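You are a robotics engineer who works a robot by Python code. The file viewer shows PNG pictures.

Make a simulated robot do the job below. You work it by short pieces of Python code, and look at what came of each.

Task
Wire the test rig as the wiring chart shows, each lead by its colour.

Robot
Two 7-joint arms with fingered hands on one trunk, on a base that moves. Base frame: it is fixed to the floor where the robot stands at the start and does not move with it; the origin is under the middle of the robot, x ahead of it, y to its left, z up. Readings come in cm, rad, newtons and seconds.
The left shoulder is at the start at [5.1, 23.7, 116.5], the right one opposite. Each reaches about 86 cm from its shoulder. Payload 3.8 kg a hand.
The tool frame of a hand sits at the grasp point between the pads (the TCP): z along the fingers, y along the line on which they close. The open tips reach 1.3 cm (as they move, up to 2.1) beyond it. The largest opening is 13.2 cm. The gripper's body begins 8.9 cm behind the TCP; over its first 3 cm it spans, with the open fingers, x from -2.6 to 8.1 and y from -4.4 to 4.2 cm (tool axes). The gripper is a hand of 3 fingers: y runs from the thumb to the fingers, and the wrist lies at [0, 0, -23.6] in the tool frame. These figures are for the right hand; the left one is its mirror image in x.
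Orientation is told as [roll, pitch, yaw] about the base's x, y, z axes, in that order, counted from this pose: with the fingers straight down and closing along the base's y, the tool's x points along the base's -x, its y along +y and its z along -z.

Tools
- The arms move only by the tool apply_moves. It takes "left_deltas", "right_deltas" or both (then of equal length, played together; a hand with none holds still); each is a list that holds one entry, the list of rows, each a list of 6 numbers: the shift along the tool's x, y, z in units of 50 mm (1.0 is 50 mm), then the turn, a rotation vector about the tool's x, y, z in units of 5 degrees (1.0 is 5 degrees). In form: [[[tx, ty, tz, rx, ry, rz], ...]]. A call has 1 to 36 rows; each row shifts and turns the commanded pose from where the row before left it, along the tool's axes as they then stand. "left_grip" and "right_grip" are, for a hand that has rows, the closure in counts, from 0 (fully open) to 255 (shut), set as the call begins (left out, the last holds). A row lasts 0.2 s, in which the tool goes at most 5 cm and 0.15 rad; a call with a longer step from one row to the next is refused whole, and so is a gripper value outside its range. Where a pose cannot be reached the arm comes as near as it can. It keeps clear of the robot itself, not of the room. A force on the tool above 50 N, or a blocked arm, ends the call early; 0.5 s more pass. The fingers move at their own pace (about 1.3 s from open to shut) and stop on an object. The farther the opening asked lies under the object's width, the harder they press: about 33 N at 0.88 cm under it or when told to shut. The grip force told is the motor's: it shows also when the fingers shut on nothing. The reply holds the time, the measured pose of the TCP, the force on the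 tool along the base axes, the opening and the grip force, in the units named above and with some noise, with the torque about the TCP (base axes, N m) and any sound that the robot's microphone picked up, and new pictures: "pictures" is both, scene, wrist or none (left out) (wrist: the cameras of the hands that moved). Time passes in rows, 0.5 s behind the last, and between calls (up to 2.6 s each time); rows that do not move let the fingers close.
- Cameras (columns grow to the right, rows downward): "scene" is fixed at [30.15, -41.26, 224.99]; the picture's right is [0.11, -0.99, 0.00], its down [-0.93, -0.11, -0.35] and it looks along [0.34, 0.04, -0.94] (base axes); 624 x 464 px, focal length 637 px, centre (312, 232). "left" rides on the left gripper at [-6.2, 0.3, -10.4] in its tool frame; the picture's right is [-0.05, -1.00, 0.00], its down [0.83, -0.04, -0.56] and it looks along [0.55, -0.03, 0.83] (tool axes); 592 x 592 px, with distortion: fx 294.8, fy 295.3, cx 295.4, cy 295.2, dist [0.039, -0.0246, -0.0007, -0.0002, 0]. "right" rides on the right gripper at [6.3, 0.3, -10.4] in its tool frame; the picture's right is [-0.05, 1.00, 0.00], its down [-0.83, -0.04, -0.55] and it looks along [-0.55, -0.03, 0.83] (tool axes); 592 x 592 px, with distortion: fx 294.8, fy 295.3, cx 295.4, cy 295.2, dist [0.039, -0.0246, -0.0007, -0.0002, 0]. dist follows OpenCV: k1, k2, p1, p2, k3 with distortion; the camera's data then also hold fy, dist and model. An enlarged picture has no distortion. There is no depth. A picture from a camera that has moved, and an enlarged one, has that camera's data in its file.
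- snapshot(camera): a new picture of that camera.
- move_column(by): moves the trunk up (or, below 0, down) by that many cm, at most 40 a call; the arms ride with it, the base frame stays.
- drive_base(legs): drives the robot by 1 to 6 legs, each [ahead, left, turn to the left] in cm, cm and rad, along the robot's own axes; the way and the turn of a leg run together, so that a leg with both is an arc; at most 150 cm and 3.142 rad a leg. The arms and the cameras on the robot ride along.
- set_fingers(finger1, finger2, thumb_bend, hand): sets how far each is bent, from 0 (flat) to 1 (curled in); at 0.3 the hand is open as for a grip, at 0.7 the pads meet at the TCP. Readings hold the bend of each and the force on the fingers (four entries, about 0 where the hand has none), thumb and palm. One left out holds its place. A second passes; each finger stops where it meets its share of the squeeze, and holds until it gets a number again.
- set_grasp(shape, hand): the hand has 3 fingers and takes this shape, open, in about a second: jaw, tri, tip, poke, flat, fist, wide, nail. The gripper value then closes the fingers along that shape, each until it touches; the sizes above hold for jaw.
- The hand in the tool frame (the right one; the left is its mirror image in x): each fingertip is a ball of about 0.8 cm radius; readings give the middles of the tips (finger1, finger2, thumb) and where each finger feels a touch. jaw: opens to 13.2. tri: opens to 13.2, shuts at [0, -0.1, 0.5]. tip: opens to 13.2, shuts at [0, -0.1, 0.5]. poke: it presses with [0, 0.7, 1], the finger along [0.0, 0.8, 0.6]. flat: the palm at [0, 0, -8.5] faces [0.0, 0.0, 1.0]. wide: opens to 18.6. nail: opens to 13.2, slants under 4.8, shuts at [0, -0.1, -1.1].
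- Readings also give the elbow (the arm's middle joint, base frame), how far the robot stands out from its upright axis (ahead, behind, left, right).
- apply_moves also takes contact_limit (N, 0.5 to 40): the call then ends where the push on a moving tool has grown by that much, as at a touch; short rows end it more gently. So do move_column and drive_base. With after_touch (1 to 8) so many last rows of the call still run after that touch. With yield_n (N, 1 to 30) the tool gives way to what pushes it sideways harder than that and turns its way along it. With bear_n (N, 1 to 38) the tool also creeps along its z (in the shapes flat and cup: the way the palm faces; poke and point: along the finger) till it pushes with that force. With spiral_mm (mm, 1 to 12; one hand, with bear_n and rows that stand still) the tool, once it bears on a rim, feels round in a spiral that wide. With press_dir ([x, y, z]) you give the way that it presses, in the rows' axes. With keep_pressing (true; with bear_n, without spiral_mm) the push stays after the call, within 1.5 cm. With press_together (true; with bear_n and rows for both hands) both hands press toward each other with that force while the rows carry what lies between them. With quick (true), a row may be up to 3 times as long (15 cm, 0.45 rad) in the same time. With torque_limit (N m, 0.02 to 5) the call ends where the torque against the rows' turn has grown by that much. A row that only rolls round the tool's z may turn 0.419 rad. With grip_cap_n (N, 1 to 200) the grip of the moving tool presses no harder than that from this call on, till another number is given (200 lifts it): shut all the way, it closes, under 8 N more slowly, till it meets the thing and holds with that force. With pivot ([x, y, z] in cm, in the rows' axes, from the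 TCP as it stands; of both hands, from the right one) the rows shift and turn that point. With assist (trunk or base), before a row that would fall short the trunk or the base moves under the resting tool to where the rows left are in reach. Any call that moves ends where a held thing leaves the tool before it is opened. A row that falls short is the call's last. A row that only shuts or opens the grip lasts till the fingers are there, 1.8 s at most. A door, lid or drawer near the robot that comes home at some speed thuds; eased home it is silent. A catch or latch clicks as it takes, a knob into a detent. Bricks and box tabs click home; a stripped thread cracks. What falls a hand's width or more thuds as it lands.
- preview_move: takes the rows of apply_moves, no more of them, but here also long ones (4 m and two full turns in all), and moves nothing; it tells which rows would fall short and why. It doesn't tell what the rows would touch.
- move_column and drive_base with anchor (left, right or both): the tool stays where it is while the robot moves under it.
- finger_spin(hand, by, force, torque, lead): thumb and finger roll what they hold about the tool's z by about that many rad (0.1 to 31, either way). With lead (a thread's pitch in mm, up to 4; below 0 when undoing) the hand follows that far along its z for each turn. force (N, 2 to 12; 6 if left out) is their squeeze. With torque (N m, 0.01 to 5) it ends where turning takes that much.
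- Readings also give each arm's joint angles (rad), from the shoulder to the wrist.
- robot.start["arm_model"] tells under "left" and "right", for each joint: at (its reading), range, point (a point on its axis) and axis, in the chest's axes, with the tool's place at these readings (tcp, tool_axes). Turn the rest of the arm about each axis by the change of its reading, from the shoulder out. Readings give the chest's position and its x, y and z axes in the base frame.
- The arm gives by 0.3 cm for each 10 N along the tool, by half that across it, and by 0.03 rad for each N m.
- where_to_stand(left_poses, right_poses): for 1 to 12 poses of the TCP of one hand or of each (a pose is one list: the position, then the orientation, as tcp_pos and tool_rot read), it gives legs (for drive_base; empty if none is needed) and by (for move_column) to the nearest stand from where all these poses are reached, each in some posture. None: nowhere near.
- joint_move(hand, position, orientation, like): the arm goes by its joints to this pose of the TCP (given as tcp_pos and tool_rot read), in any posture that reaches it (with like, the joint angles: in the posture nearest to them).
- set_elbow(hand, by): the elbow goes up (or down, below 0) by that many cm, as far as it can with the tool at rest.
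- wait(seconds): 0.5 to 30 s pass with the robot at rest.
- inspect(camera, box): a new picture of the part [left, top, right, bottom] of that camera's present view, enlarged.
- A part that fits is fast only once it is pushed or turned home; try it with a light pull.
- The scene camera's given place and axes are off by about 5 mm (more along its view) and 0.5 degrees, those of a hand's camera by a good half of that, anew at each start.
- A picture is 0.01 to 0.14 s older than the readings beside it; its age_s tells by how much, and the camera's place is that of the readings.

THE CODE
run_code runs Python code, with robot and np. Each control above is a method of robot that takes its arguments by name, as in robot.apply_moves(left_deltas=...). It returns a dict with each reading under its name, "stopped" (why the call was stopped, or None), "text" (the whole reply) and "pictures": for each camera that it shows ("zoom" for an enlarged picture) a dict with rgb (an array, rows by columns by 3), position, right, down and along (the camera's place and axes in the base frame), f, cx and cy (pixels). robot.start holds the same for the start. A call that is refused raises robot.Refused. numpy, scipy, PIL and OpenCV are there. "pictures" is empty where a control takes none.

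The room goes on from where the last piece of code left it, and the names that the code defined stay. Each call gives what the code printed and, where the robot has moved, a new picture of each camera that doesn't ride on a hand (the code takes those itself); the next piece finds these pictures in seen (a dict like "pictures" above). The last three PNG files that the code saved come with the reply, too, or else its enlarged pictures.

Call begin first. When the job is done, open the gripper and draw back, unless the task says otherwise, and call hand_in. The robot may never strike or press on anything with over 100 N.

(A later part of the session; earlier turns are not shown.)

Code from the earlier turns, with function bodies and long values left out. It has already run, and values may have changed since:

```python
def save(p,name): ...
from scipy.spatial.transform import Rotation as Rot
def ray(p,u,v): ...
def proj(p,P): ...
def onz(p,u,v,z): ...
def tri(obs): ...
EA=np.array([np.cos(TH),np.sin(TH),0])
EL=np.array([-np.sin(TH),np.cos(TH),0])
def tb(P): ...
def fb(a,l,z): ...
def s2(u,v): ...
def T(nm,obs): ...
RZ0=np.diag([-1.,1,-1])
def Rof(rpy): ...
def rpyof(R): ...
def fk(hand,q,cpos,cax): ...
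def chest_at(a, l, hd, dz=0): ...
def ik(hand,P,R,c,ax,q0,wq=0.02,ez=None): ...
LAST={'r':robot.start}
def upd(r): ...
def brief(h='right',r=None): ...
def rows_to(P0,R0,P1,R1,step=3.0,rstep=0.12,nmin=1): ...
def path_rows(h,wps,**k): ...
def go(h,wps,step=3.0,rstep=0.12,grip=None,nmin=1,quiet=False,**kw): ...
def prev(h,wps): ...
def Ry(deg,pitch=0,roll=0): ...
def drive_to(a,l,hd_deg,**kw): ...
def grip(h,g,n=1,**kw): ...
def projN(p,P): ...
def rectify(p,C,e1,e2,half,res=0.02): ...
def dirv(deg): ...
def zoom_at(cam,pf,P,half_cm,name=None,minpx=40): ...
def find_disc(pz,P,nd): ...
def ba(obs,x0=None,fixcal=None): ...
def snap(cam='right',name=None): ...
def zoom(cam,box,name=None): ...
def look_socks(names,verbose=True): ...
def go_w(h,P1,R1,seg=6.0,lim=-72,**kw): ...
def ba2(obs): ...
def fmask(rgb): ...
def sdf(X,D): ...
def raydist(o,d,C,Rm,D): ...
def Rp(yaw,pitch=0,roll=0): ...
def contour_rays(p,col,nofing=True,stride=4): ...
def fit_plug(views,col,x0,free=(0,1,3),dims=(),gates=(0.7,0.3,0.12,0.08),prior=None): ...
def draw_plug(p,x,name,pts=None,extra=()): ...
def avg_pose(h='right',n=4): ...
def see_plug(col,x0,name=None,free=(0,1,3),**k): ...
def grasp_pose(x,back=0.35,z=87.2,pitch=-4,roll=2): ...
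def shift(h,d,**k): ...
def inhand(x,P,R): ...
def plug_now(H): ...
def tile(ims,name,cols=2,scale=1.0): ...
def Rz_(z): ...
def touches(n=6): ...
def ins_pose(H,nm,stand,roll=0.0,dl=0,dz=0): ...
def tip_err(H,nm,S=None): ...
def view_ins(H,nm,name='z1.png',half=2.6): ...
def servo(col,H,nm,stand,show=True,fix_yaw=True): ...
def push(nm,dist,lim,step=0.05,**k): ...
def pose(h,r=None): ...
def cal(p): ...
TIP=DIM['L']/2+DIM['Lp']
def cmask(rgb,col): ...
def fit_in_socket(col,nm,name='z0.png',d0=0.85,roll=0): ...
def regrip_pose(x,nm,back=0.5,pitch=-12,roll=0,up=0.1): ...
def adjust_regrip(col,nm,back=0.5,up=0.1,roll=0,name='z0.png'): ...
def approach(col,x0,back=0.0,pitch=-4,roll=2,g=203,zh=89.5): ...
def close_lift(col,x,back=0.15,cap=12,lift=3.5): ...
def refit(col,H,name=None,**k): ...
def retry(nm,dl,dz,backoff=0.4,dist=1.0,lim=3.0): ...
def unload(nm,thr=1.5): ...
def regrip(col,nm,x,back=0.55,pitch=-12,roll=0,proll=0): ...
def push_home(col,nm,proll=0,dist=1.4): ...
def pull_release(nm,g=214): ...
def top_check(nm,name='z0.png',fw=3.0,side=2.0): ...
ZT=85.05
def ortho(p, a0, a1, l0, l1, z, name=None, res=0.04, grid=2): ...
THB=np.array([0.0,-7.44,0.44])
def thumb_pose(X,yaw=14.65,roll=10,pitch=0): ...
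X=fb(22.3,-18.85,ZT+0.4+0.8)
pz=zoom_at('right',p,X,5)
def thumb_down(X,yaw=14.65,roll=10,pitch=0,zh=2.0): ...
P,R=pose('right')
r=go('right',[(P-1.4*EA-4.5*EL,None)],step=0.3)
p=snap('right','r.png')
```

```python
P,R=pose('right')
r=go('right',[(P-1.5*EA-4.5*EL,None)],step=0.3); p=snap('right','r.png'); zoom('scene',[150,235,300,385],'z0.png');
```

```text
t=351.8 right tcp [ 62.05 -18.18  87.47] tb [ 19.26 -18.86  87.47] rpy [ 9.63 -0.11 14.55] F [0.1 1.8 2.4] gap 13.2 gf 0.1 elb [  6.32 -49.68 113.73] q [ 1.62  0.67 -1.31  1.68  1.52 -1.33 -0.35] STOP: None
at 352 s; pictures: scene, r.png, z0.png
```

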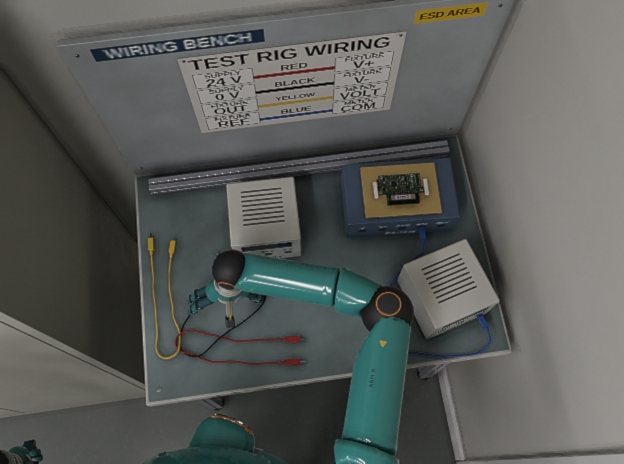

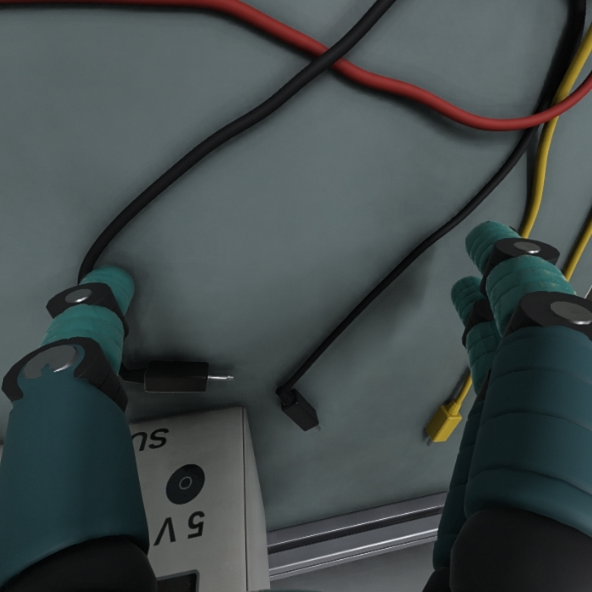

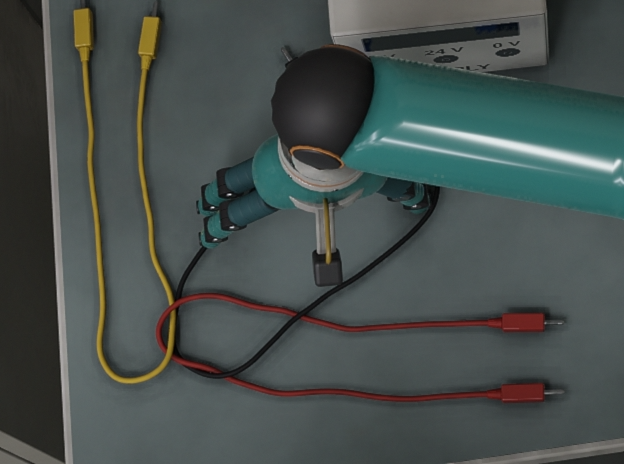

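```python
P,R=pose('right')
r=go('right',[(P-1.8*EA-2.8*EL+[0,0,0.04],None)],step=0.3)
P,R=pose('right')
go('right',[(P+0.8*EL+[0,0,0.5],None),(P+0.8*EL+[0,0,8],None)],step=1.5,quiet=True)
go('right',[(fb(23,-21,101),Ry(20))],grip=120); upd(robot.wait(seconds=0.5))
p=snap('right','r.png'); pz=zoom('right',[130,20,460,350]); ortho(pz,12,36,-34,-10,ZT+0.6,'o.png');
```

```text
t=355.0 right tcp [ 61.23 -21.23  87.53] tb [ 17.69 -21.61  87.53] rpy [10.08 -0.11 14.78] F [0.1 1.  1.2] gap 13.09 gf 0.1 elb [  5.26 -53.08 113.61] q [ 1.58  0.76 -1.3   1.79  1.51 -1.32 -0.34] STOP: None
t=357.7 right tcp [ 65.99 -19.09 101.45] tb [ 22.84 -20.74 101.45] rpy [-0.29  0.29 20.4 ] F [-0.1 -0.1  0.2] gap 8.51 gf 0.0 elb [  7.73 -46.02 122.17] q [ 1.89  0.63 -1.24  1.47  1.71 -1.66 -0.54] STOP: None
at 358 s; pictures: scene, r.png, o.png
```

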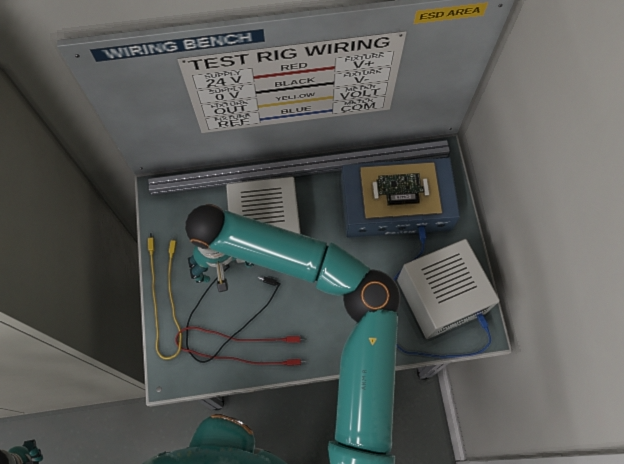

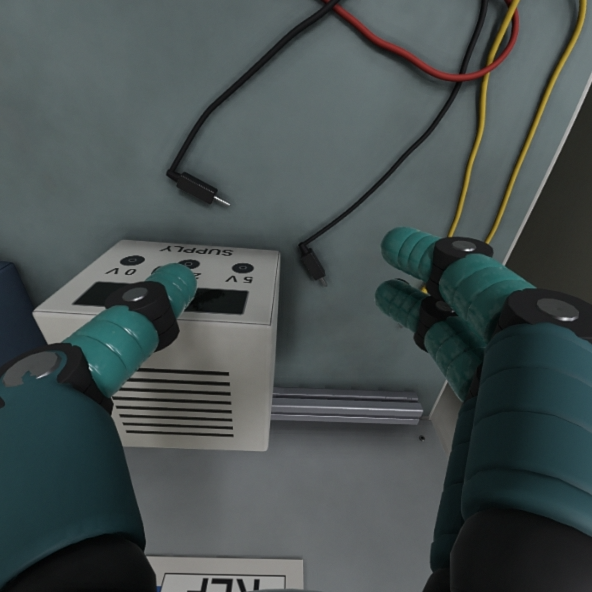

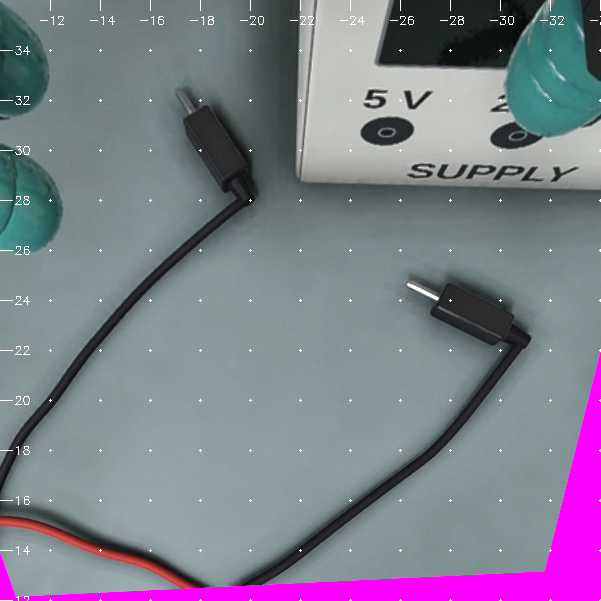

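```python
go('right',[(fb(17,-21,104),Ry(10))],grip=203,quiet=True)
drive_to(-22,-2,13)
print(LAST['r']['stands out'])
r=prev('right',[(fb(34,-3.5,96),Ry(7,-3,1.5)),(fb(35.8,-3.1,86.5),Ry(7,-3,1.5))])
if 'short' not in r['text']:
    go('right',[(fb(35,-3.2,95),Ry(7,-3,1.5))]); upd(robot.wait(seconds=0.5)); p=snap('right','r.png')
```

```text
base [-22.29  -2.45   0.  ] 12.948846169956605 None
t=361.8 right tcp [ 60.43  -4.74 103.84] tb [ 21.09  -5.45 103.84] rpy [ 0.17  0.11 15.01] F [-0.7 -1.  -0.1] gap 2.73 gf 0.1 elb [ 13.03 -33.92 124.07] q [ 1.92  0.73 -1.21  1.72  1.78 -1.66 -0.19] STOP: None
t=361.8 left tcp [19.66 32.95 71.98] tb [-8.83 41.33 71.98] rpy [ -0.11   0.   113.16] F [ 0.2 -0.6 -0.9] gap 2.87 gf 0.0 elb [-13.89  53.26 122.61] q [ 0.67  1.89 -1.72  2.36 -2.64  0.53  1.45] STOP: None
[47.5, 28.0, 62.6, 36.5]
every row is in reach
right fingertips at the last pose, as now bent (base frame): [[72.6, 3.3, 85.9], [75.0, 3.6, 86.0], [74.3, -0.9, 86.0]]
t=363.4 right tcp [73.38  1.05 94.75] tb [35.08 -3.12 94.75] rpy [ 1.38 -3.04  7.22] F [ 0.8 -0.4  0.1] gap 2.73 gf 0.0 elb [ 14.72 -26.92 118.83] q [ 1.83  0.47 -1.33  1.09  1.6  -1.51 -0.46] STOP: None
at 364 s; pictures: scene, r.png
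```

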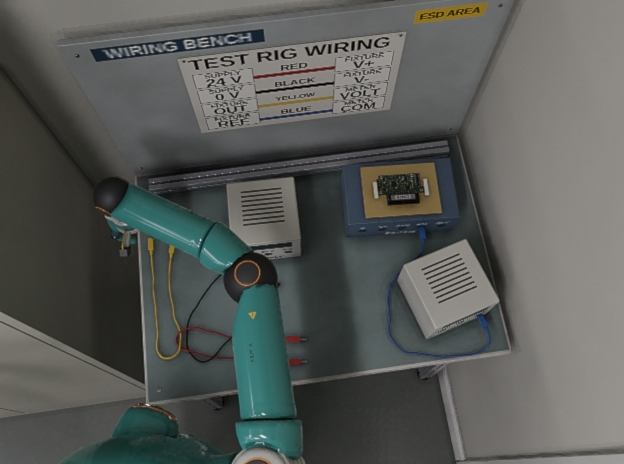

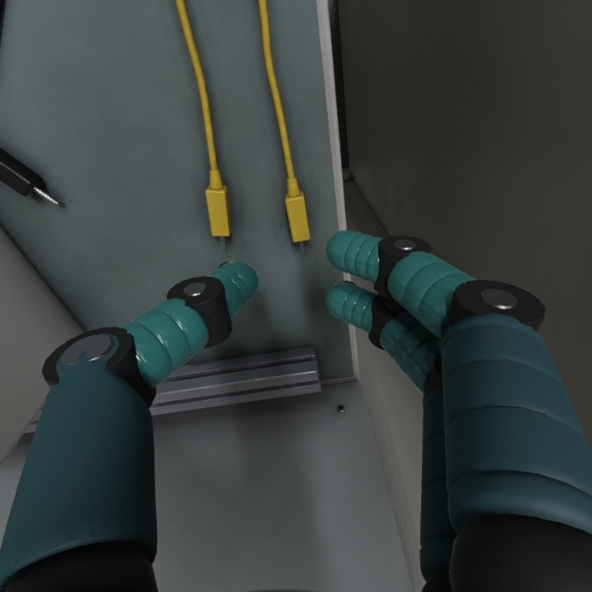

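```python
ZP=85.6
C=onz(p,297,217,ZP+0.3); C[2]=ZP
y1,pz=see_plug('yellow',list(C)+[12,0,0],gates=(1.0,0.6,0.3,0.12,0.08))
y1=approach('yellow',y1,pitch=-2.5,roll=1.3,g=207)
```

```text
plug [74.28  1.58 85.6  13.82  0.    0.  ] tb [36.08 -2.83 85.6 ] rms 0.009 [203]
None
plug [74.29  1.58 85.6  13.9   0.    0.  ] tb [36.09 -2.84 85.6 ] rms 0.009 [202]
None
t=371.1 right tcp [74.24  1.68 86.45] tb [36.07 -2.73 86.45] rpy [ 1.38 -2.52 14.04] F [ 0.5 -0.3  2.3] gap 2.53 gf 0.2 elb [ 14.26 -25.   113.81] q [ 1.71  0.37 -1.35  0.95  1.52 -1.41 -0.66] STOP: stopped in row 11 (right hand): the force on the tool changed by as much as was asked; the commanded pose now lies on the row's line, as far along as the tool got
[None, None, [0.43, -2.36, 1.41]] [0.0, 0.0, 0.1, 0.0, 1.9, 0.1]
plug [74.25  1.61 85.6  13.82  0.    0.  ] tb [36.07 -2.81 85.6 ] rms 0.011 [197]
in tool [0.11 0.   0.85] yaw off -0.21320557358627568
at 371 s; pictures: scene, z0.png, z1.png
```

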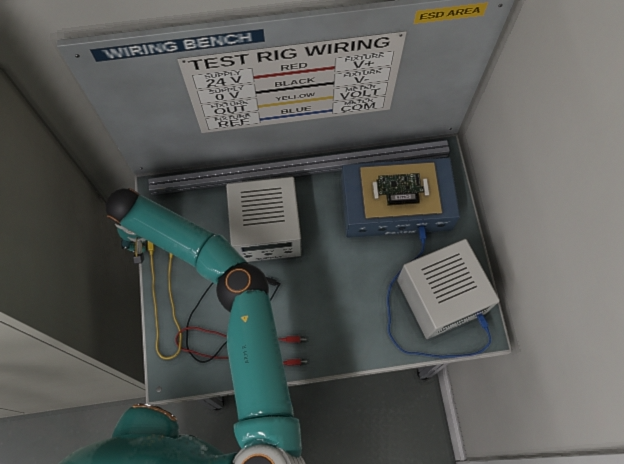

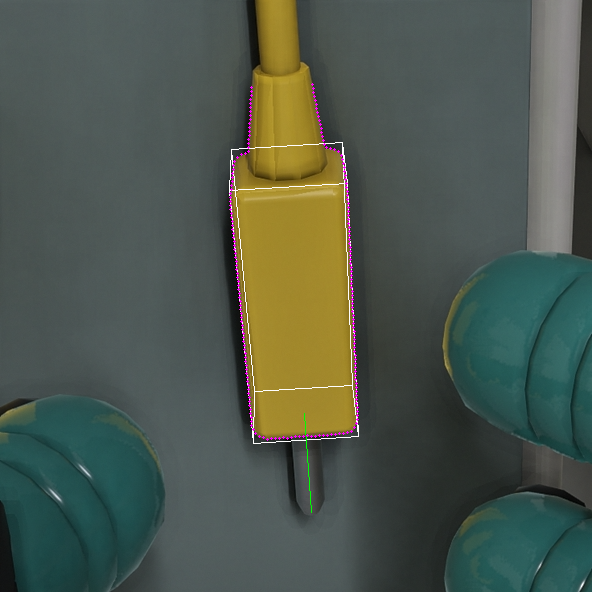

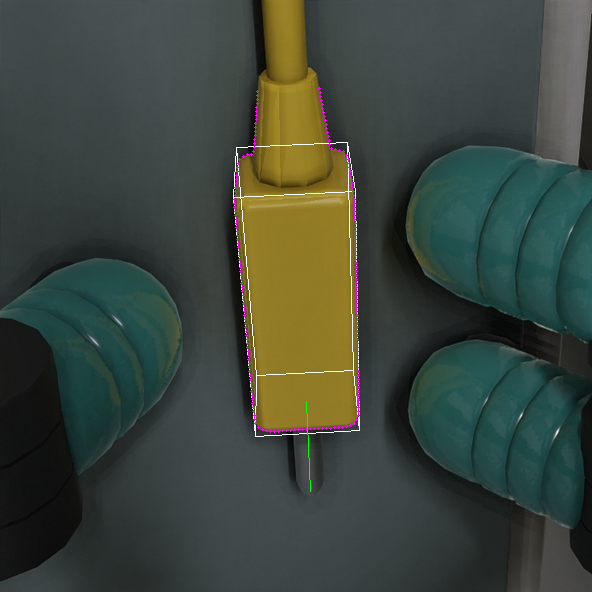

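```python
def close_lift(col,x,back=0.1,cap=12,lift=3.5,dz=0.9):
    x=x.copy(); x[2]=pose('right')[0][2]-dz
    x,pz=see_plug(col,x); P,R=pose('right'); c=R.T@(x[:3]-P); print('c',c)
    d=R@np.array([c[0]+back,c[1]+0.09,0]); d[2]=0.0
    if np.linalg.norm(d)>0.06: shift('right',d,quiet=True)
    r=grip('right',255,n=1,grip_cap_n=cap); touches(2)
    x[2]=pose('right')[0][2]-dz
    x,pz=see_plug(col,x,'z0.png'); P,R=pose('right'); H=inhand(x,P,R); print('held',H['c'],'axis',H['R'][:,0])
    r=shift('right',[0,0,lift],step=0.8); touches(2)
    return refit(col,H,'z1.png')
H=close_lift('yellow',y1,back=0.08,cap=11)
```

```text
plug [74.29  1.62 85.55 13.81  0.    0.  ] tb [36.1  -2.81 85.55] rms 0.008 [195]
c [0.08 0.   0.9 ]
grip 255 gap 0.8 gf 11.2 tips [[1.2, 1.1, 0.5], [-1.31, 1.13, 0.41], [0.04, -1.26, 0.39]] bend [0.68, 0.68, 0.67] ff [6.2, 5.1, 0.1, 0.1, 12.1, 0.0] None
tips [[1.2, 1.1, 0.5], [-1.31, 1.13, 0.41], [0.04, -1.26, 0.39]] touch [[1.18, 0.61, 0.5], [-1.21, 0.59, 0.52], [0.12, -0.73, 0.55]] F [ 0.25 -1.35  1.45] [6.0, 5.3, 0.0, 0.1, 12.2, 0.0] gap 0.8
plug [74.33  1.51 85.6  14.7   0.    0.  ] tb [36.12 -2.92 85.6 ] rms 0.016 [125]
held [-0.03 -0.12  0.84] axis [-1.    0.01  0.04]
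t=375.6 right tcp [74.11  1.36 89.93] tb [35.87 -3.01 89.93] rpy [ 1.26 -2.52 13.92] F [-0.3 -0.3  0.7] gap 0.8 gf 11.0 elb [ 14.49 -25.02 115.45] q [ 1.76  0.4  -1.32  1.    1.54 -1.46 -0.63] STOP: None
tips [[1.2, 1.1, 0.5], [-1.31, 1.13, 0.41], [0.04, -1.26, 0.39]] touch [[1.21, 0.48, 0.5], [-1.23, 0.62, 0.44], [0.05, -0.63, 0.4]] F [-0.4  0.   0. ] [5.5, 5.2, 0.1, 0.0, 10.6, 0.0] gap 0.8
plug [74.21  1.35 89.15 14.68 -0.02  0.07] tb [35.97 -3.04 89.15] rms 0.013 [117]
held [-0.03 -0.12  0.84] axis [-1.    0.01  0.04]
at 377 s; pictures: scene, z0.png, z1.png
```

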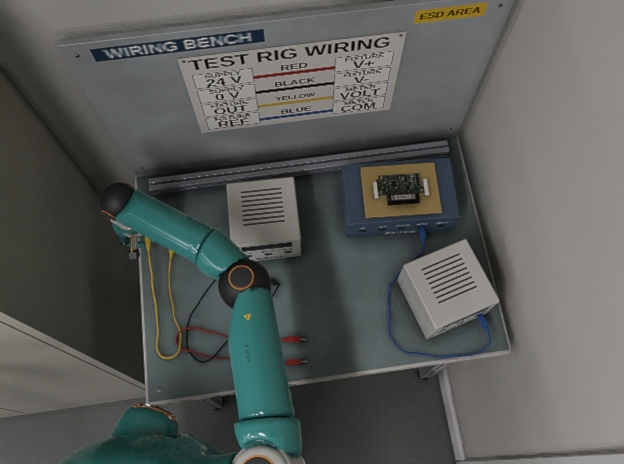

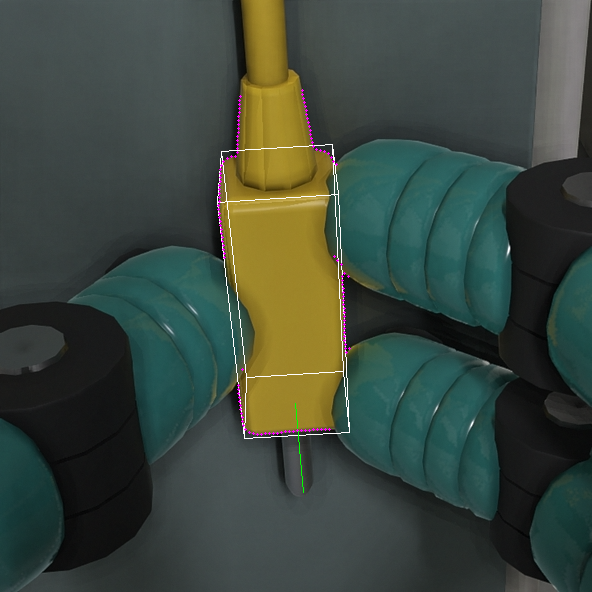

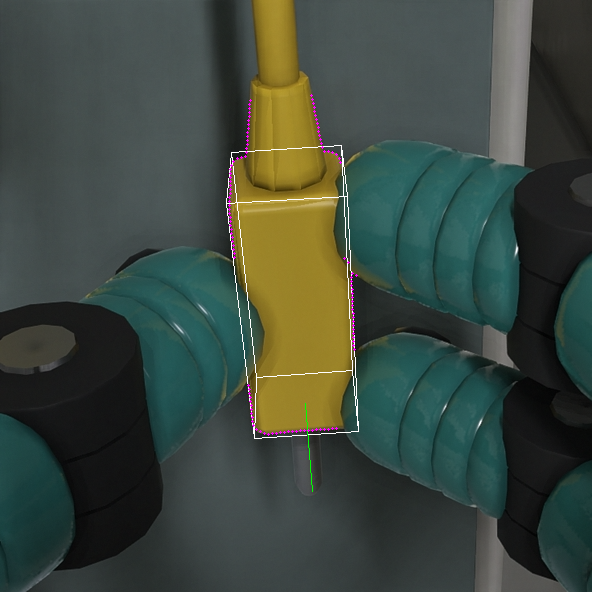

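```python
go('right',[(fb(31,-4,99),Ry(0,-2,2)),(fb(24,-3,109),Ry(-40,-2,5))],step=2)
drive_to(-31,-9,13)
def Rz_(z): return Ry(-80,-2,float(np.interp(z,[104,116,124,146],[2,16,28,48])))
wps=[(fb(14,-12,z),Rz_(z)) for z in (114,122,130,138,146)]
r=prev('right',wps)
if 'short' not in r['text']:
    go('right',wps[:2],step=1.5); H=refit('yellow',H); touches(1)
    p=snap('right','r.png'); zoom('scene',[135,225,300,385],'z0.png')
```

```text
t=379.6 right tcp [ 62.7   -1.47 108.9 ] tb [ 24.11  -2.86 108.9 ] rpy [  4.81  -1.83 -39.99] F [-0.7 -0.5  0.9] gap 0.8 gf 10.9 elb [ 12.85 -31.13 126.68] q [ 2.02  0.67 -1.18  1.57  1.76 -1.7   0.72] STOP: None
base [-30.73  -8.86   0.  ] 12.776958831417359 None
t=381.6 right tcp [ 55.77 -10.21 108.83] tb [ 15.2   -9.56 108.83] rpy [  4.93  -1.78 -39.99] F [-0.2  0.1 -1. ] gap 0.8 gf 11.0 elb [  3.73 -37.81 126.58] q [ 2.01  0.68 -1.18  1.58  1.76 -1.7   0.72] STOP: None
t=381.6 left tcp [12.76 24.34 71.86] tb [-17.68  34.74  71.86] rpy [  0.06   0.11 113.1 ] F [ 0.2 -0.4  1. ] gap 2.87 gf 0.1 elb [-22.5   46.77 122.43] q [ 0.67  1.9  -1.72  2.37 -2.64  0.53  1.46] STOP: None
every row is in reach
right fingertips at the last pose, as now bent (base frame): [[56.1, -11.5, 146.5], [56.5, -13.8, 146.6], [54.6, -13.0, 144.8]]
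t=384.4 right tcp [ 55.28 -12.95 122.05] tb [ 14.03 -12.09 122.05] rpy [ 24.92  -1.95 -79.98] F [-0.5  0.2  0.2] gap 0.75 gf 11.5 elb [ -1.09 -39.37 136.41] q [ 2.31  0.79 -1.22  1.7   1.73 -1.77  1.46] STOP: None
plug [ 55.51 -12.92 121.2  -77.9    0.06  23.81] tb [ 14.26 -12.12 121.2 ] rms 0.02 [120]
held [-0.01 -0.16  0.82] axis [-1.    0.02  0.05]
tips [[1.2, 1.1, 0.5], [-1.31, 1.13, 0.41], [0.04, -1.26, 0.39]] touch [[1.13, 0.58, 0.46], [-1.13, 0.46, 0.53], [0.03, -0.67, 0.39]] F [-0.6 -0.3  0.1] [4.7, 5.2, 0.0, 0.1, 10.0, 0.0] gap 0.75
at 386 s; pictures: scene, r.png, z0.png
```

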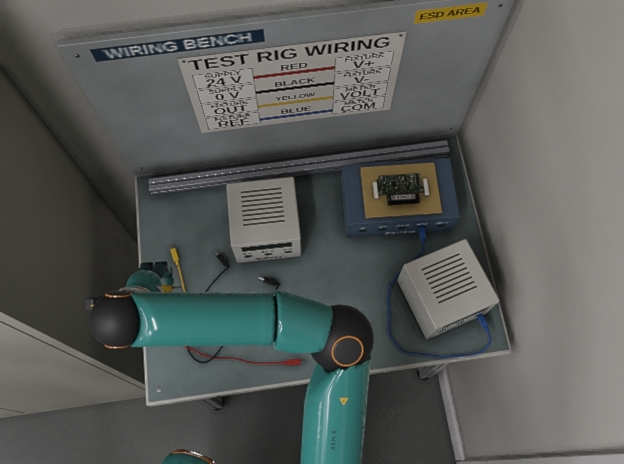

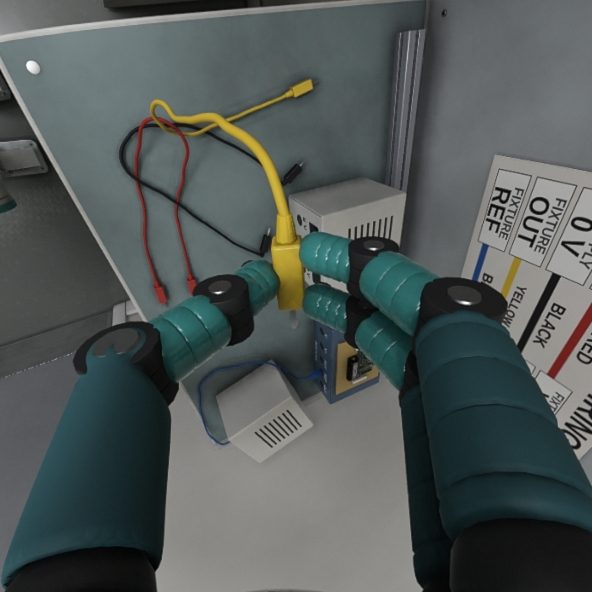

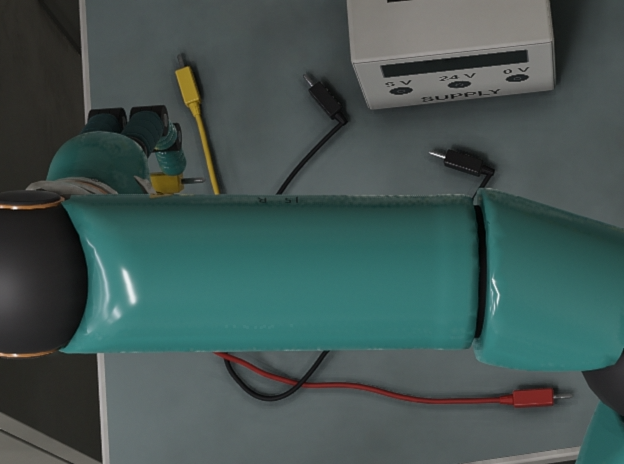

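```python
def hookview(C,h=13):
    p=snap('right'); uv=proj(p,C); d=(C-p['position'])@p['along']; s=h*p['f']/d; u=min(max(uv[0],s),592-s); v=min(max(uv[1],s),592-s)
    return zoom('right',[u-s,v-s,u+s,v+s])
ims=[hookview(fb(17,-12,87))]
for z in (128,134,139):
    r=go('right',[(fb(12,-13,z),Rz_(z))],step=1.0)
    ims.append(hookview(fb(17,-12,87)))
    if r['stopped']: break
tile(ims,'t.png'); H=refit('yellow',H)
```

```text
t=391.4 right tcp [ 53.4  -14.39 128.  ] tb [ 11.85 -13.01 128.  ] rpy [ 31.68  -2.18 -80.1 ] F [ 0.   0.9 -0.5] gap 0.65 gf 11.4 elb [ -4.63 -39.79 140.56] q [ 2.49  0.85 -1.26  1.72  1.78 -1.78  1.46] STOP: None
t=393.3 right tcp [ 53.47 -14.44 134.01] tb [ 11.9  -13.07 134.01] rpy [ 36.96  -1.66 -79.93] F [-0.1 -0.4  0.4] gap 0.65 gf 11.2 elb [ -6.11 -38.98 142.25] q [ 2.57  0.84 -1.23  1.61  1.74 -1.84  1.38] STOP: None
t=395.1 right tcp [ 53.73 -14.25 138.95] tb [ 12.2  -12.96 138.95] rpy [ 41.54  -2.06 -80.16] F [0.6 0.  0.2] gap 0.65 gf 10.9 elb [ -7.86 -37.72 143.66] q [ 2.66  0.81 -1.25  1.49  1.7  -1.86  1.29] STOP: None
plug [ 54.26 -14.34 138.24 -77.    -0.7   40.37] tb [ 12.69 -13.17 138.24] rms 0.022 [114]
held [-0.16 -0.1   0.88] axis [-1.    0.03  0.05]
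at 397 s; pictures: scene, t.png
```

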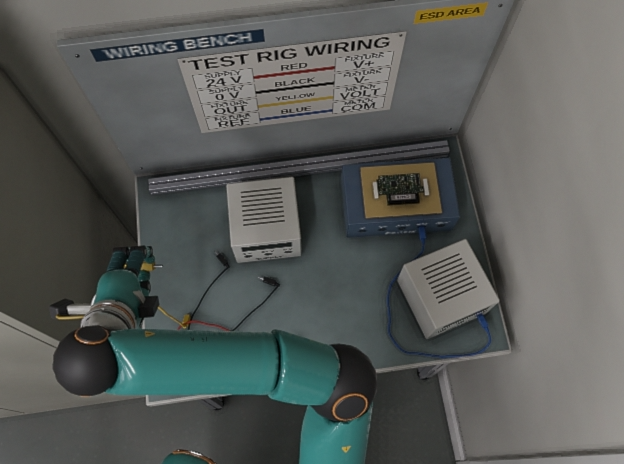

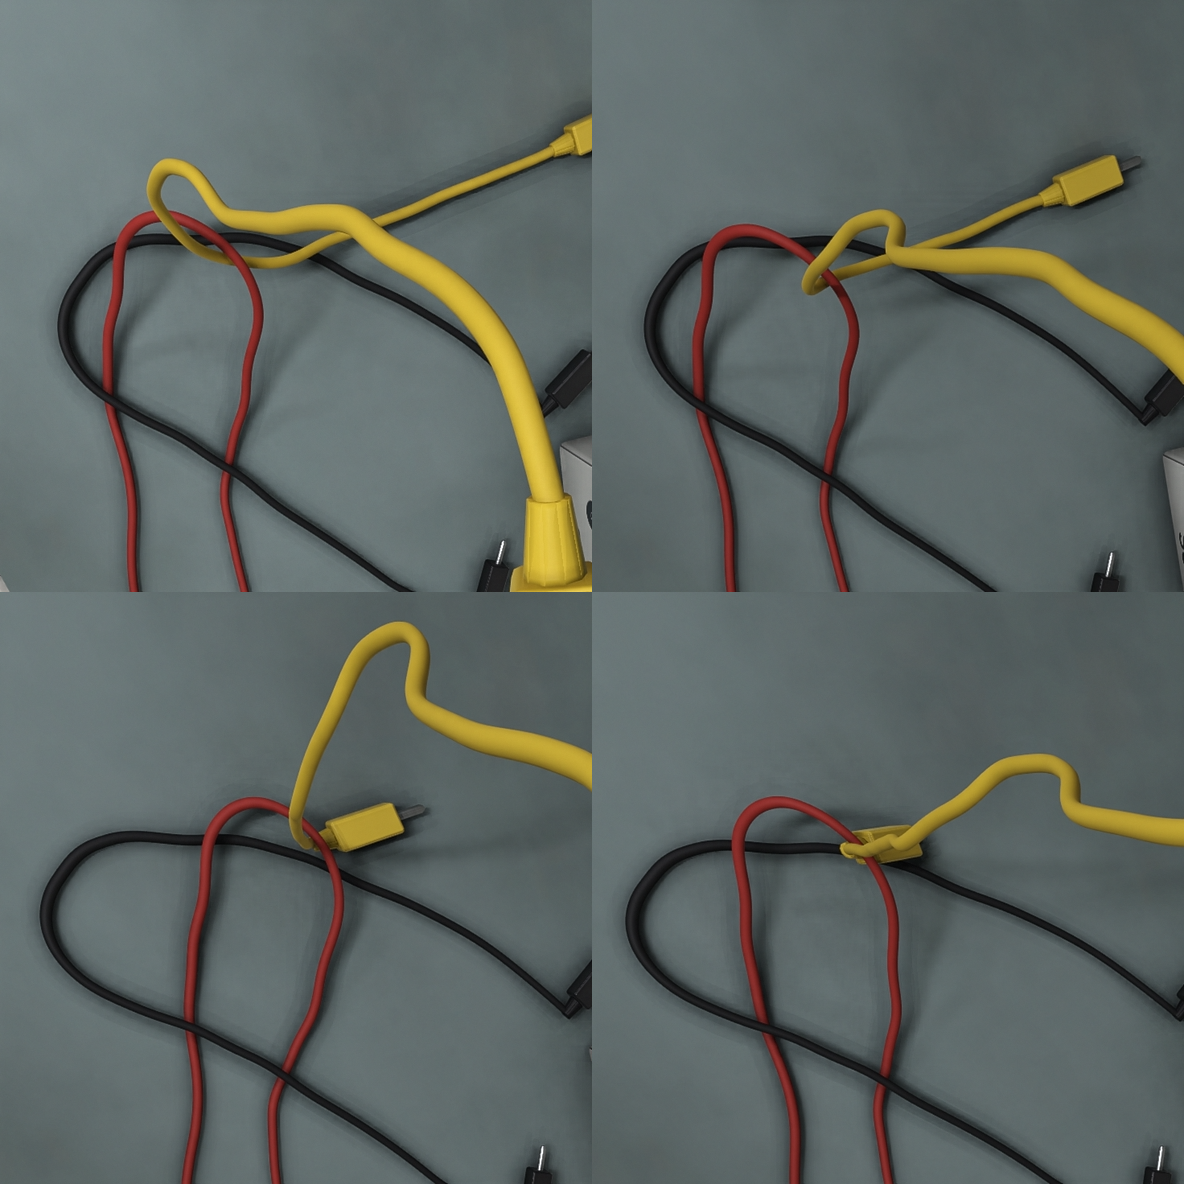

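```python
def toolview(p):
    P,R=pose('right'); q=dict(p); B=RZ0@R.T   # into a frame in which the hand is upright with yaw 0
    q['position']=B@(np.array(p['position'])-P)
    for k in('right','down','along'): q[k]=B@np.array(p[k])
    return q
def refit(col,H,name=None,**k):
    pf=snap('right'); pz=zoom_at('right',pf,plug_now(H)[:3],3.3); q=toolview(pz)
    x0=np.concatenate([RZ0@H['c'],Rot.from_matrix(RZ0@H['R']).as_euler('xyz',degrees=True)[::-1]])
    x,rms,n,pts=fit_plug([q],col,list(x0),**k); draw_plug(q,x,name,pts[0])
    H=dict(c=RZ0@x[:3],R=RZ0@Rp(*x[3:6])); print('held',H['c'],'axis',H['R'][:,0],'rms',round(rms,3),n); return H
H['c'][2]=0.84
r=go('right',[(fb(11,-13,146),Rz_(146))],step=1.0)
ims=[hookview(fb(14,-11,88),9)]; save(ims[0],'z1.png')
H=refit('yellow',H,'z0.png'); print(r['right_fingertips'],r.get('right_touch'))
```

```text
t=401.7 right tcp [ 52.44 -14.67 145.94] tb [ 10.85 -13.04 145.94] rpy [ 48.19  -2.18 -79.81] F [-0.5  0.   0. ] gap 0.43 gf 10.2 elb [-10.41 -36.53 145.77] q [ 2.76  0.78 -1.22  1.35  1.62 -1.91  1.18] STOP: None
held [-0.54 -0.08  0.84] axis [-0.99 -0.14  0.05] rms 0.043 [32]
[[1.25, 0.28, 0.15], [-1.13, 0.98, 0.44], [-0.03, -0.78, 0.34]] [None, [-0.98, 0.71, 0.36], [-0.19, -0.3, 0.34]]
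at 403 s; pictures: scene, z1.png, z0.png
```

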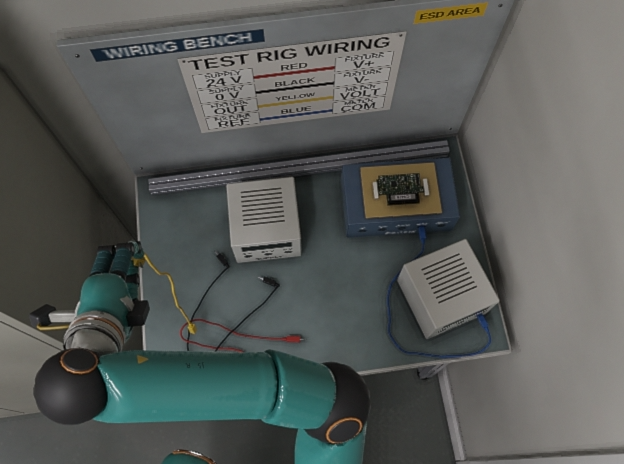

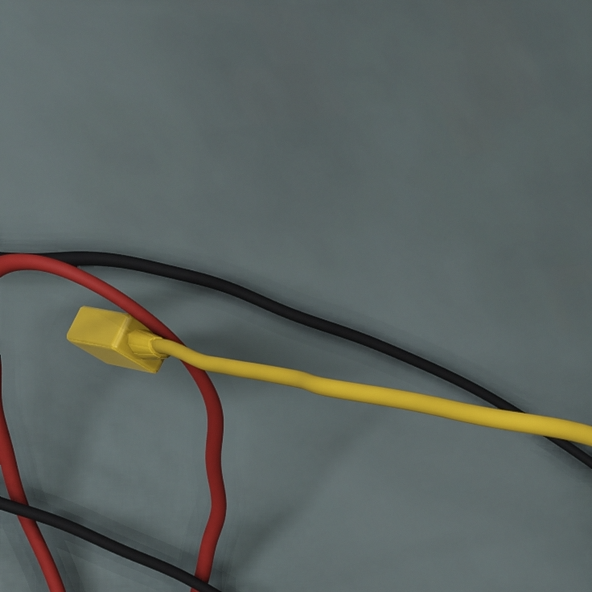

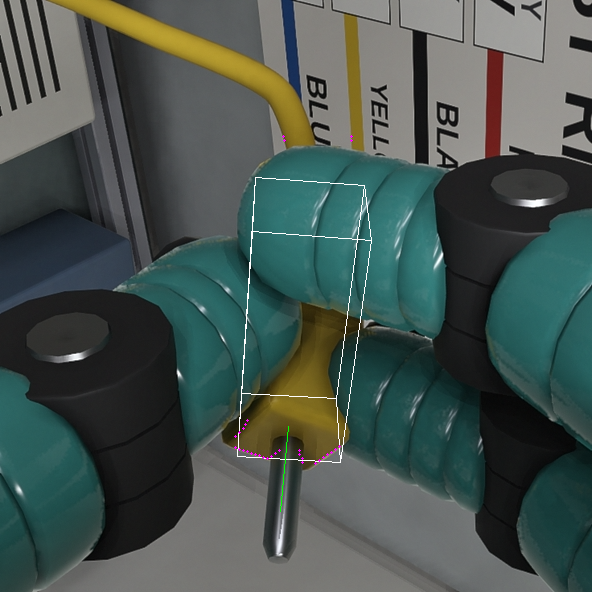

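```python
def Rz_(z): return Ry(-82,-2,float(np.interp(z,[100,116,124,146],[0,18,30,48])))
pts=[(14,-24,145.5),(17,-38,144.5),(18,-51,143),(18,-52,140)]
wps=[(fb(*q),Rz_(q[2])) for q in pts]
pts2=[(18,-46,134),(18,-38,127),(18,-33,121),(15,-30,115),(12,-33,109),(12,-39,102),(12,-45,95),(12,-48,90.5)]
wps2=[(fb(*q),Rz_(q[2])) for q in pts2]
r=prev('right',wps+wps2)
if 'short' not in r['text']:
    r=go('right',wps,step=2.0)
    if not r['stopped']:
        r=go('right',wps2,step=2.2)
    print(r['right_finger forces'])
    p=snap('right','r.png')
```

```text
every row is in reach
right fingertips at the last pose, as now bent (base frame): [[62.6, -46.9, 90.4], [63.6, -49.2, 90.3], [61.7, -48.3, 90.3]]
t=410.6 right tcp [ 68.95 -50.42 139.96] tb [ 17.78 -51.8  139.96] rpy [ 43.09  -2.23 -81.93] F [-0.3  0.3  0. ] gap 0.31 gf 11.2 elb [-15.85 -57.83 134.58] q [ 2.42  1.55 -1.22  1.4   1.57 -1.76  0.44] STOP: None
t=417.8 right tcp [ 62.54 -48.06  90.45] tb [ 12.17 -47.9   90.45] rpy [  0.11  -1.83 -82.05] F [ 0.1 -0.4  0.4] gap 0.31 gf 11.1 elb [-12.49 -61.18 123.43] q [ 1.67  1.55 -1.62  1.87  1.69 -1.26  0.73] STOP: None
[0.1, 8.7, 0.0, 0.0, 9.3, 0.0]
at 418 s; pictures: scene, r.png
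```

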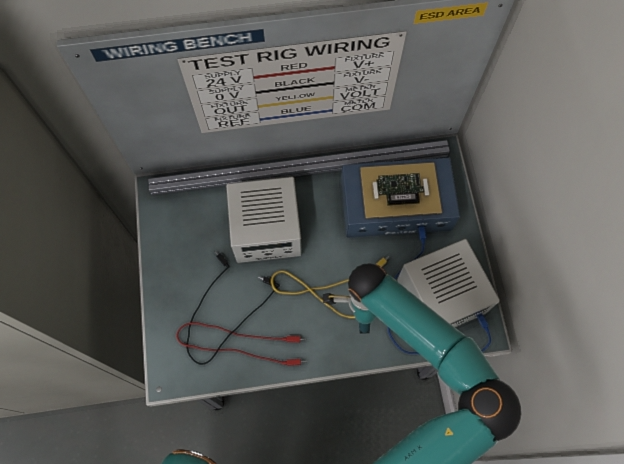

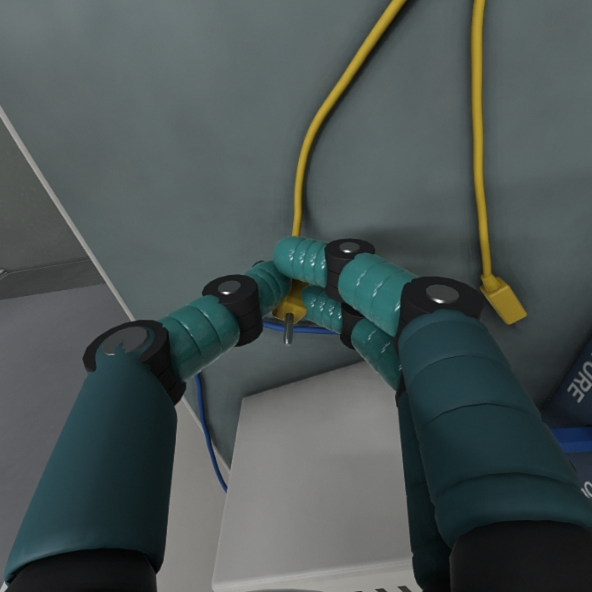

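```python
shift('right',[0,0,-1.5],step=0.7,quiet=True,contact_limit=3)
r=shift('right',[0,0,-1.8],step=0.12,contact_limit=2.5)
grip('right',195,n=2)
shift('right',[0,0,8],step=1.0); upd(robot.wait(seconds=0.5))
p=snap('right','r.png'); zoom('scene',[245,235,405,345],'z0.png');
```

```text
t=421.2 right tcp [ 62.71 -47.87  88.72] tb [ 12.38 -47.75  88.72] rpy [  0.23  -1.83 -81.93] F [-0.5 -0.8  2.6] gap 0.36 gf 10.9 elb [-12.23 -60.64 122.79] q [ 1.64  1.52 -1.62  1.85  1.66 -1.22  0.74] STOP: stopped in row 8 (right hand): the force on the tool changed by as much as was asked; the commanded pose now lies on the row's line, as far along as the tool got
grip 195 gap 3.0 gf 0.0 tips [[1.17, 2.32, 0.46], [-1.19, 2.27, 0.56], [0.02, -2.38, 0.38]] bend [0.61, 0.61, 0.61] ff [0.0, 0.0, 0.1, 0.0, 0.0, 0.0] None
t=424.7 right tcp [ 62.75 -47.96  96.53] tb [ 12.4  -47.85  96.53] rpy [  0.23  -1.83 -82.05] F [ 0.3  0.3 -0.9] gap 3.0 gf 0.0 elb [-13.66 -60.87 124.76] q [ 1.74  1.59 -1.53  1.86  1.76 -1.41  0.71] STOP: None
at 425 s; pictures: scene, r.png, z0.png
```

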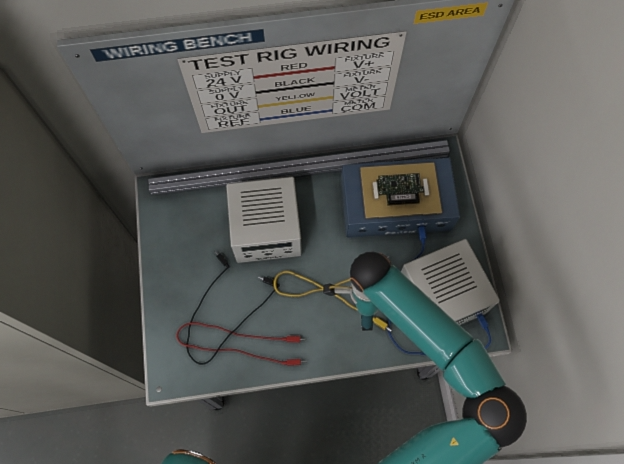

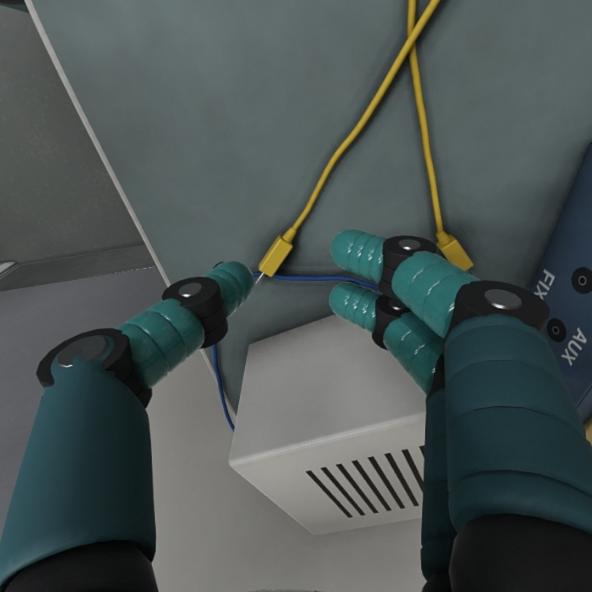

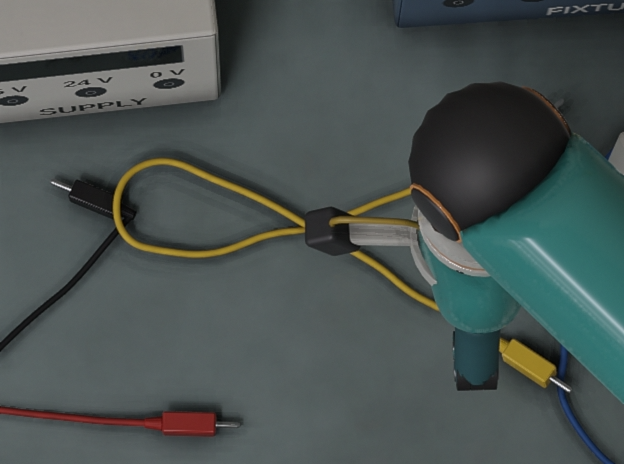

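```python
go('right',[(fb(16,-50,104),Ry(-75))],grip=60); upd(robot.wait(seconds=0.5))
p=snap('right','r.png'); pz=zoom('right',[150,20,470,340]); ortho(pz,3,31,-64,-36,ZT+0.55,'o.png');
```

```text
t=426.3 right tcp [ 66.63 -49.32 103.9 ] tb [ 15.81 -50.15 103.9 ] rpy [ -0.17   0.17 -74.94] F [-1.2  0.2  0. ] gap 9.92 gf 0.0 elb [-12.17 -59.69 126.57] q [ 1.84  1.54 -1.47  1.6   1.86 -1.58  0.42] STOP: None
at 427 s; pictures: scene, r.png, o.png
```

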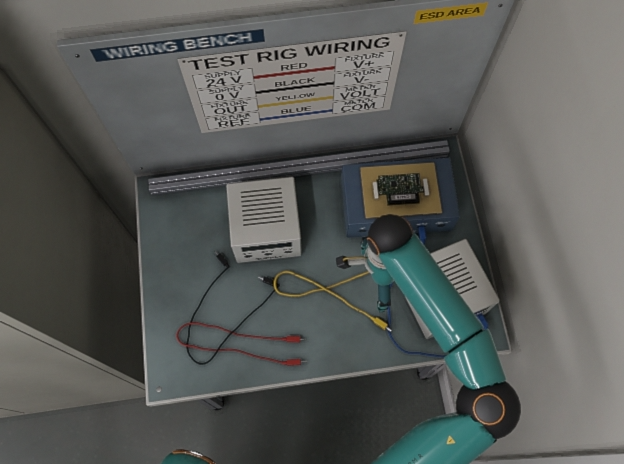

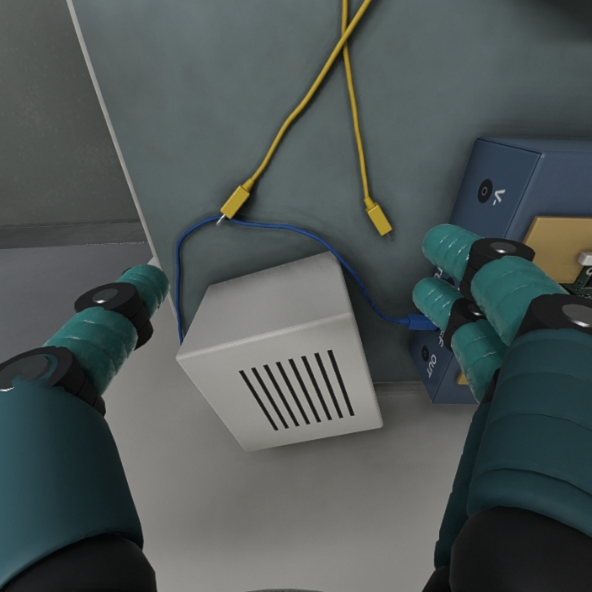

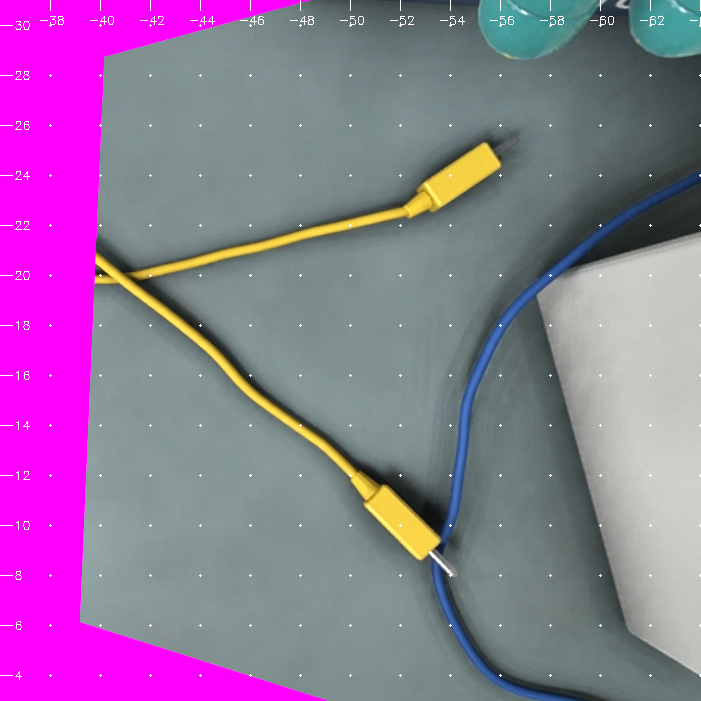

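```python
C=fb(10.1,-52.1,ZP)
go('right',[(C+[0,0,7.5],Ry(-119,-3,1.5))],grip=207); upd(robot.wait(seconds=0.5))
y1,pz=see_plug('yellow',list(C)+[-119,0,0],'z0.png',free=(0,1,3,4,5),gates=(1.0,0.6,0.3,0.12,0.08),prior=np.array([0,0,0,0,.01,.01]))
y1[4:]=0
y1=approach('yellow',y1,pitch=-3,roll=1.5,g=210)
```

```text
t=428.6 right tcp [ 61.59 -52.68  93.35] tb [ 10.08 -52.13  93.35] rpy [   1.66   -3.09 -119.06] F [ 0.4  0.1 -0.4] gap 2.85 gf 4.5 elb [-16.04 -62.25 124.32] q [ 1.66  1.66 -1.56  1.87  1.71 -1.34  1.28] STOP: None
plug [  61.56  -52.62   85.6  -120.93   -6.42   -0.04] tb [ 10.07 -52.06  85.6 ] rms 0.016 [212]
None
plug [  61.6   -52.7    85.6  -121.09    0.      0.  ] tb [ 10.09 -52.15  85.6 ] rms 0.023 [202]
None
t=435.4 right tcp [ 61.62 -52.5   86.52] tb [ 10.16 -51.96  86.52] rpy [   1.26   -3.09 -120.84] F [-1.2  1.   2.3] gap 2.34 gf 0.0 elb [-14.23 -61.92 122.26] q [ 1.51  1.56 -1.61  1.82  1.63 -1.19  1.33] STOP: stopped in row 10 (right hand): the force on the tool changed by as much as was asked; the commanded pose now lies on the row's line, as far along as the tool got
None [0.1, 0.0, 0.0, 0.0, 0.0, 0.0]
plug [  61.47  -52.7    85.6  -120.92    0.      0.  ] tb [  9.96 -52.12  85.6 ] rms 0.025 [191]
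in tool [-0.23 -0.07  0.97] yaw off -0.0567719793885999
at 435 s; pictures: scene, z0.png, z1.png
```

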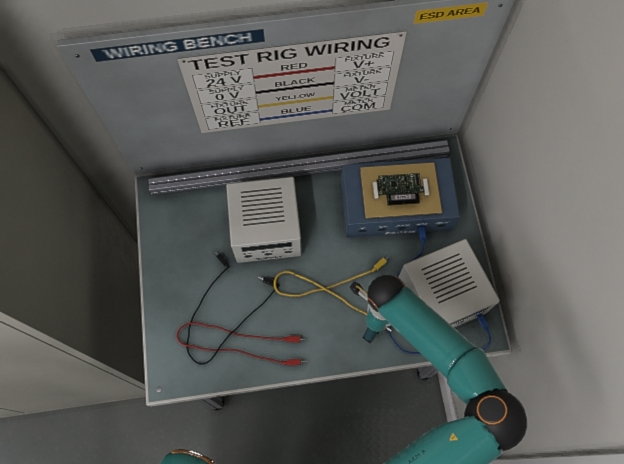

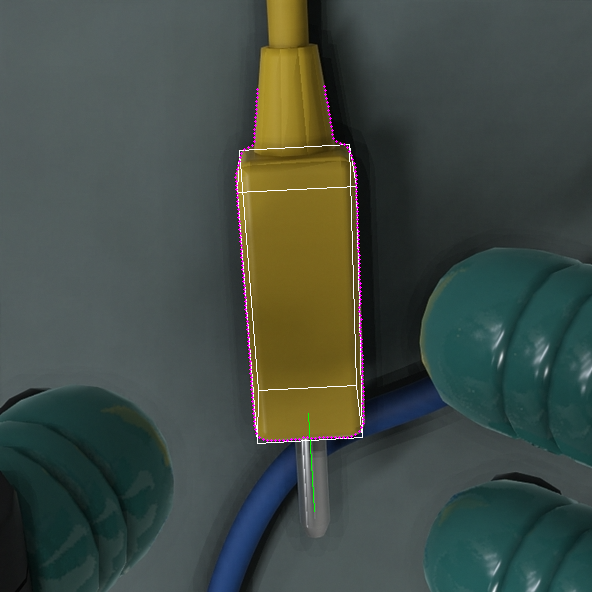

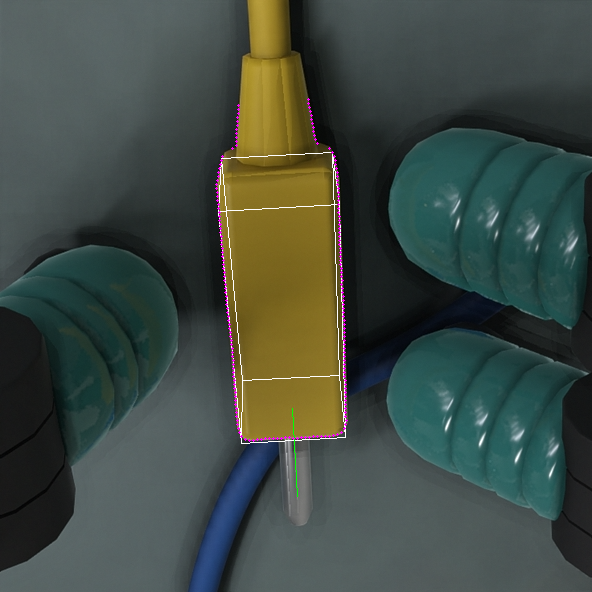

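```python
pf=snap('right'); pz=zoom_at('right',pf,y1[:3],3.3); zt=pose('right')[0][2]-0.92
for pt in (0,-6,-9,-12,-15):
    x0=y1.copy(); x0[4]=pt; x0[2]=zt+1.5*np.sin(np.radians(-pt))
    x,rms,n,pts=fit_plug([pz],'yellow',list(x0))
    print(pt,x,round(rms,4),'tip px',projN(pz,x[:3]+Rp(*x[3:])[:,0]*TIP))
save(pz,'z0.png')
```

```text
0 [  61.49  -52.67   85.64 -120.94    0.      0.  ] 0.0232 tip px [308.37 487.77]
-6 [  61.58  -52.53   85.79 -120.93   -6.      0.  ] 0.0082 tip px [309.   502.05]
-9 [  61.62  -52.46   85.87 -120.91   -9.      0.  ] 0.0103 tip px [309.42 509.26]
-12 [  61.66  -52.4    85.95 -120.86  -12.      0.  ] 0.0152 tip px [309.91 516.33]
-15 [  61.7   -52.33   86.02 -120.82  -15.      0.  ] 0.0201 tip px [310.39 523.2 ]
at 435 s; pictures: z0.png
```

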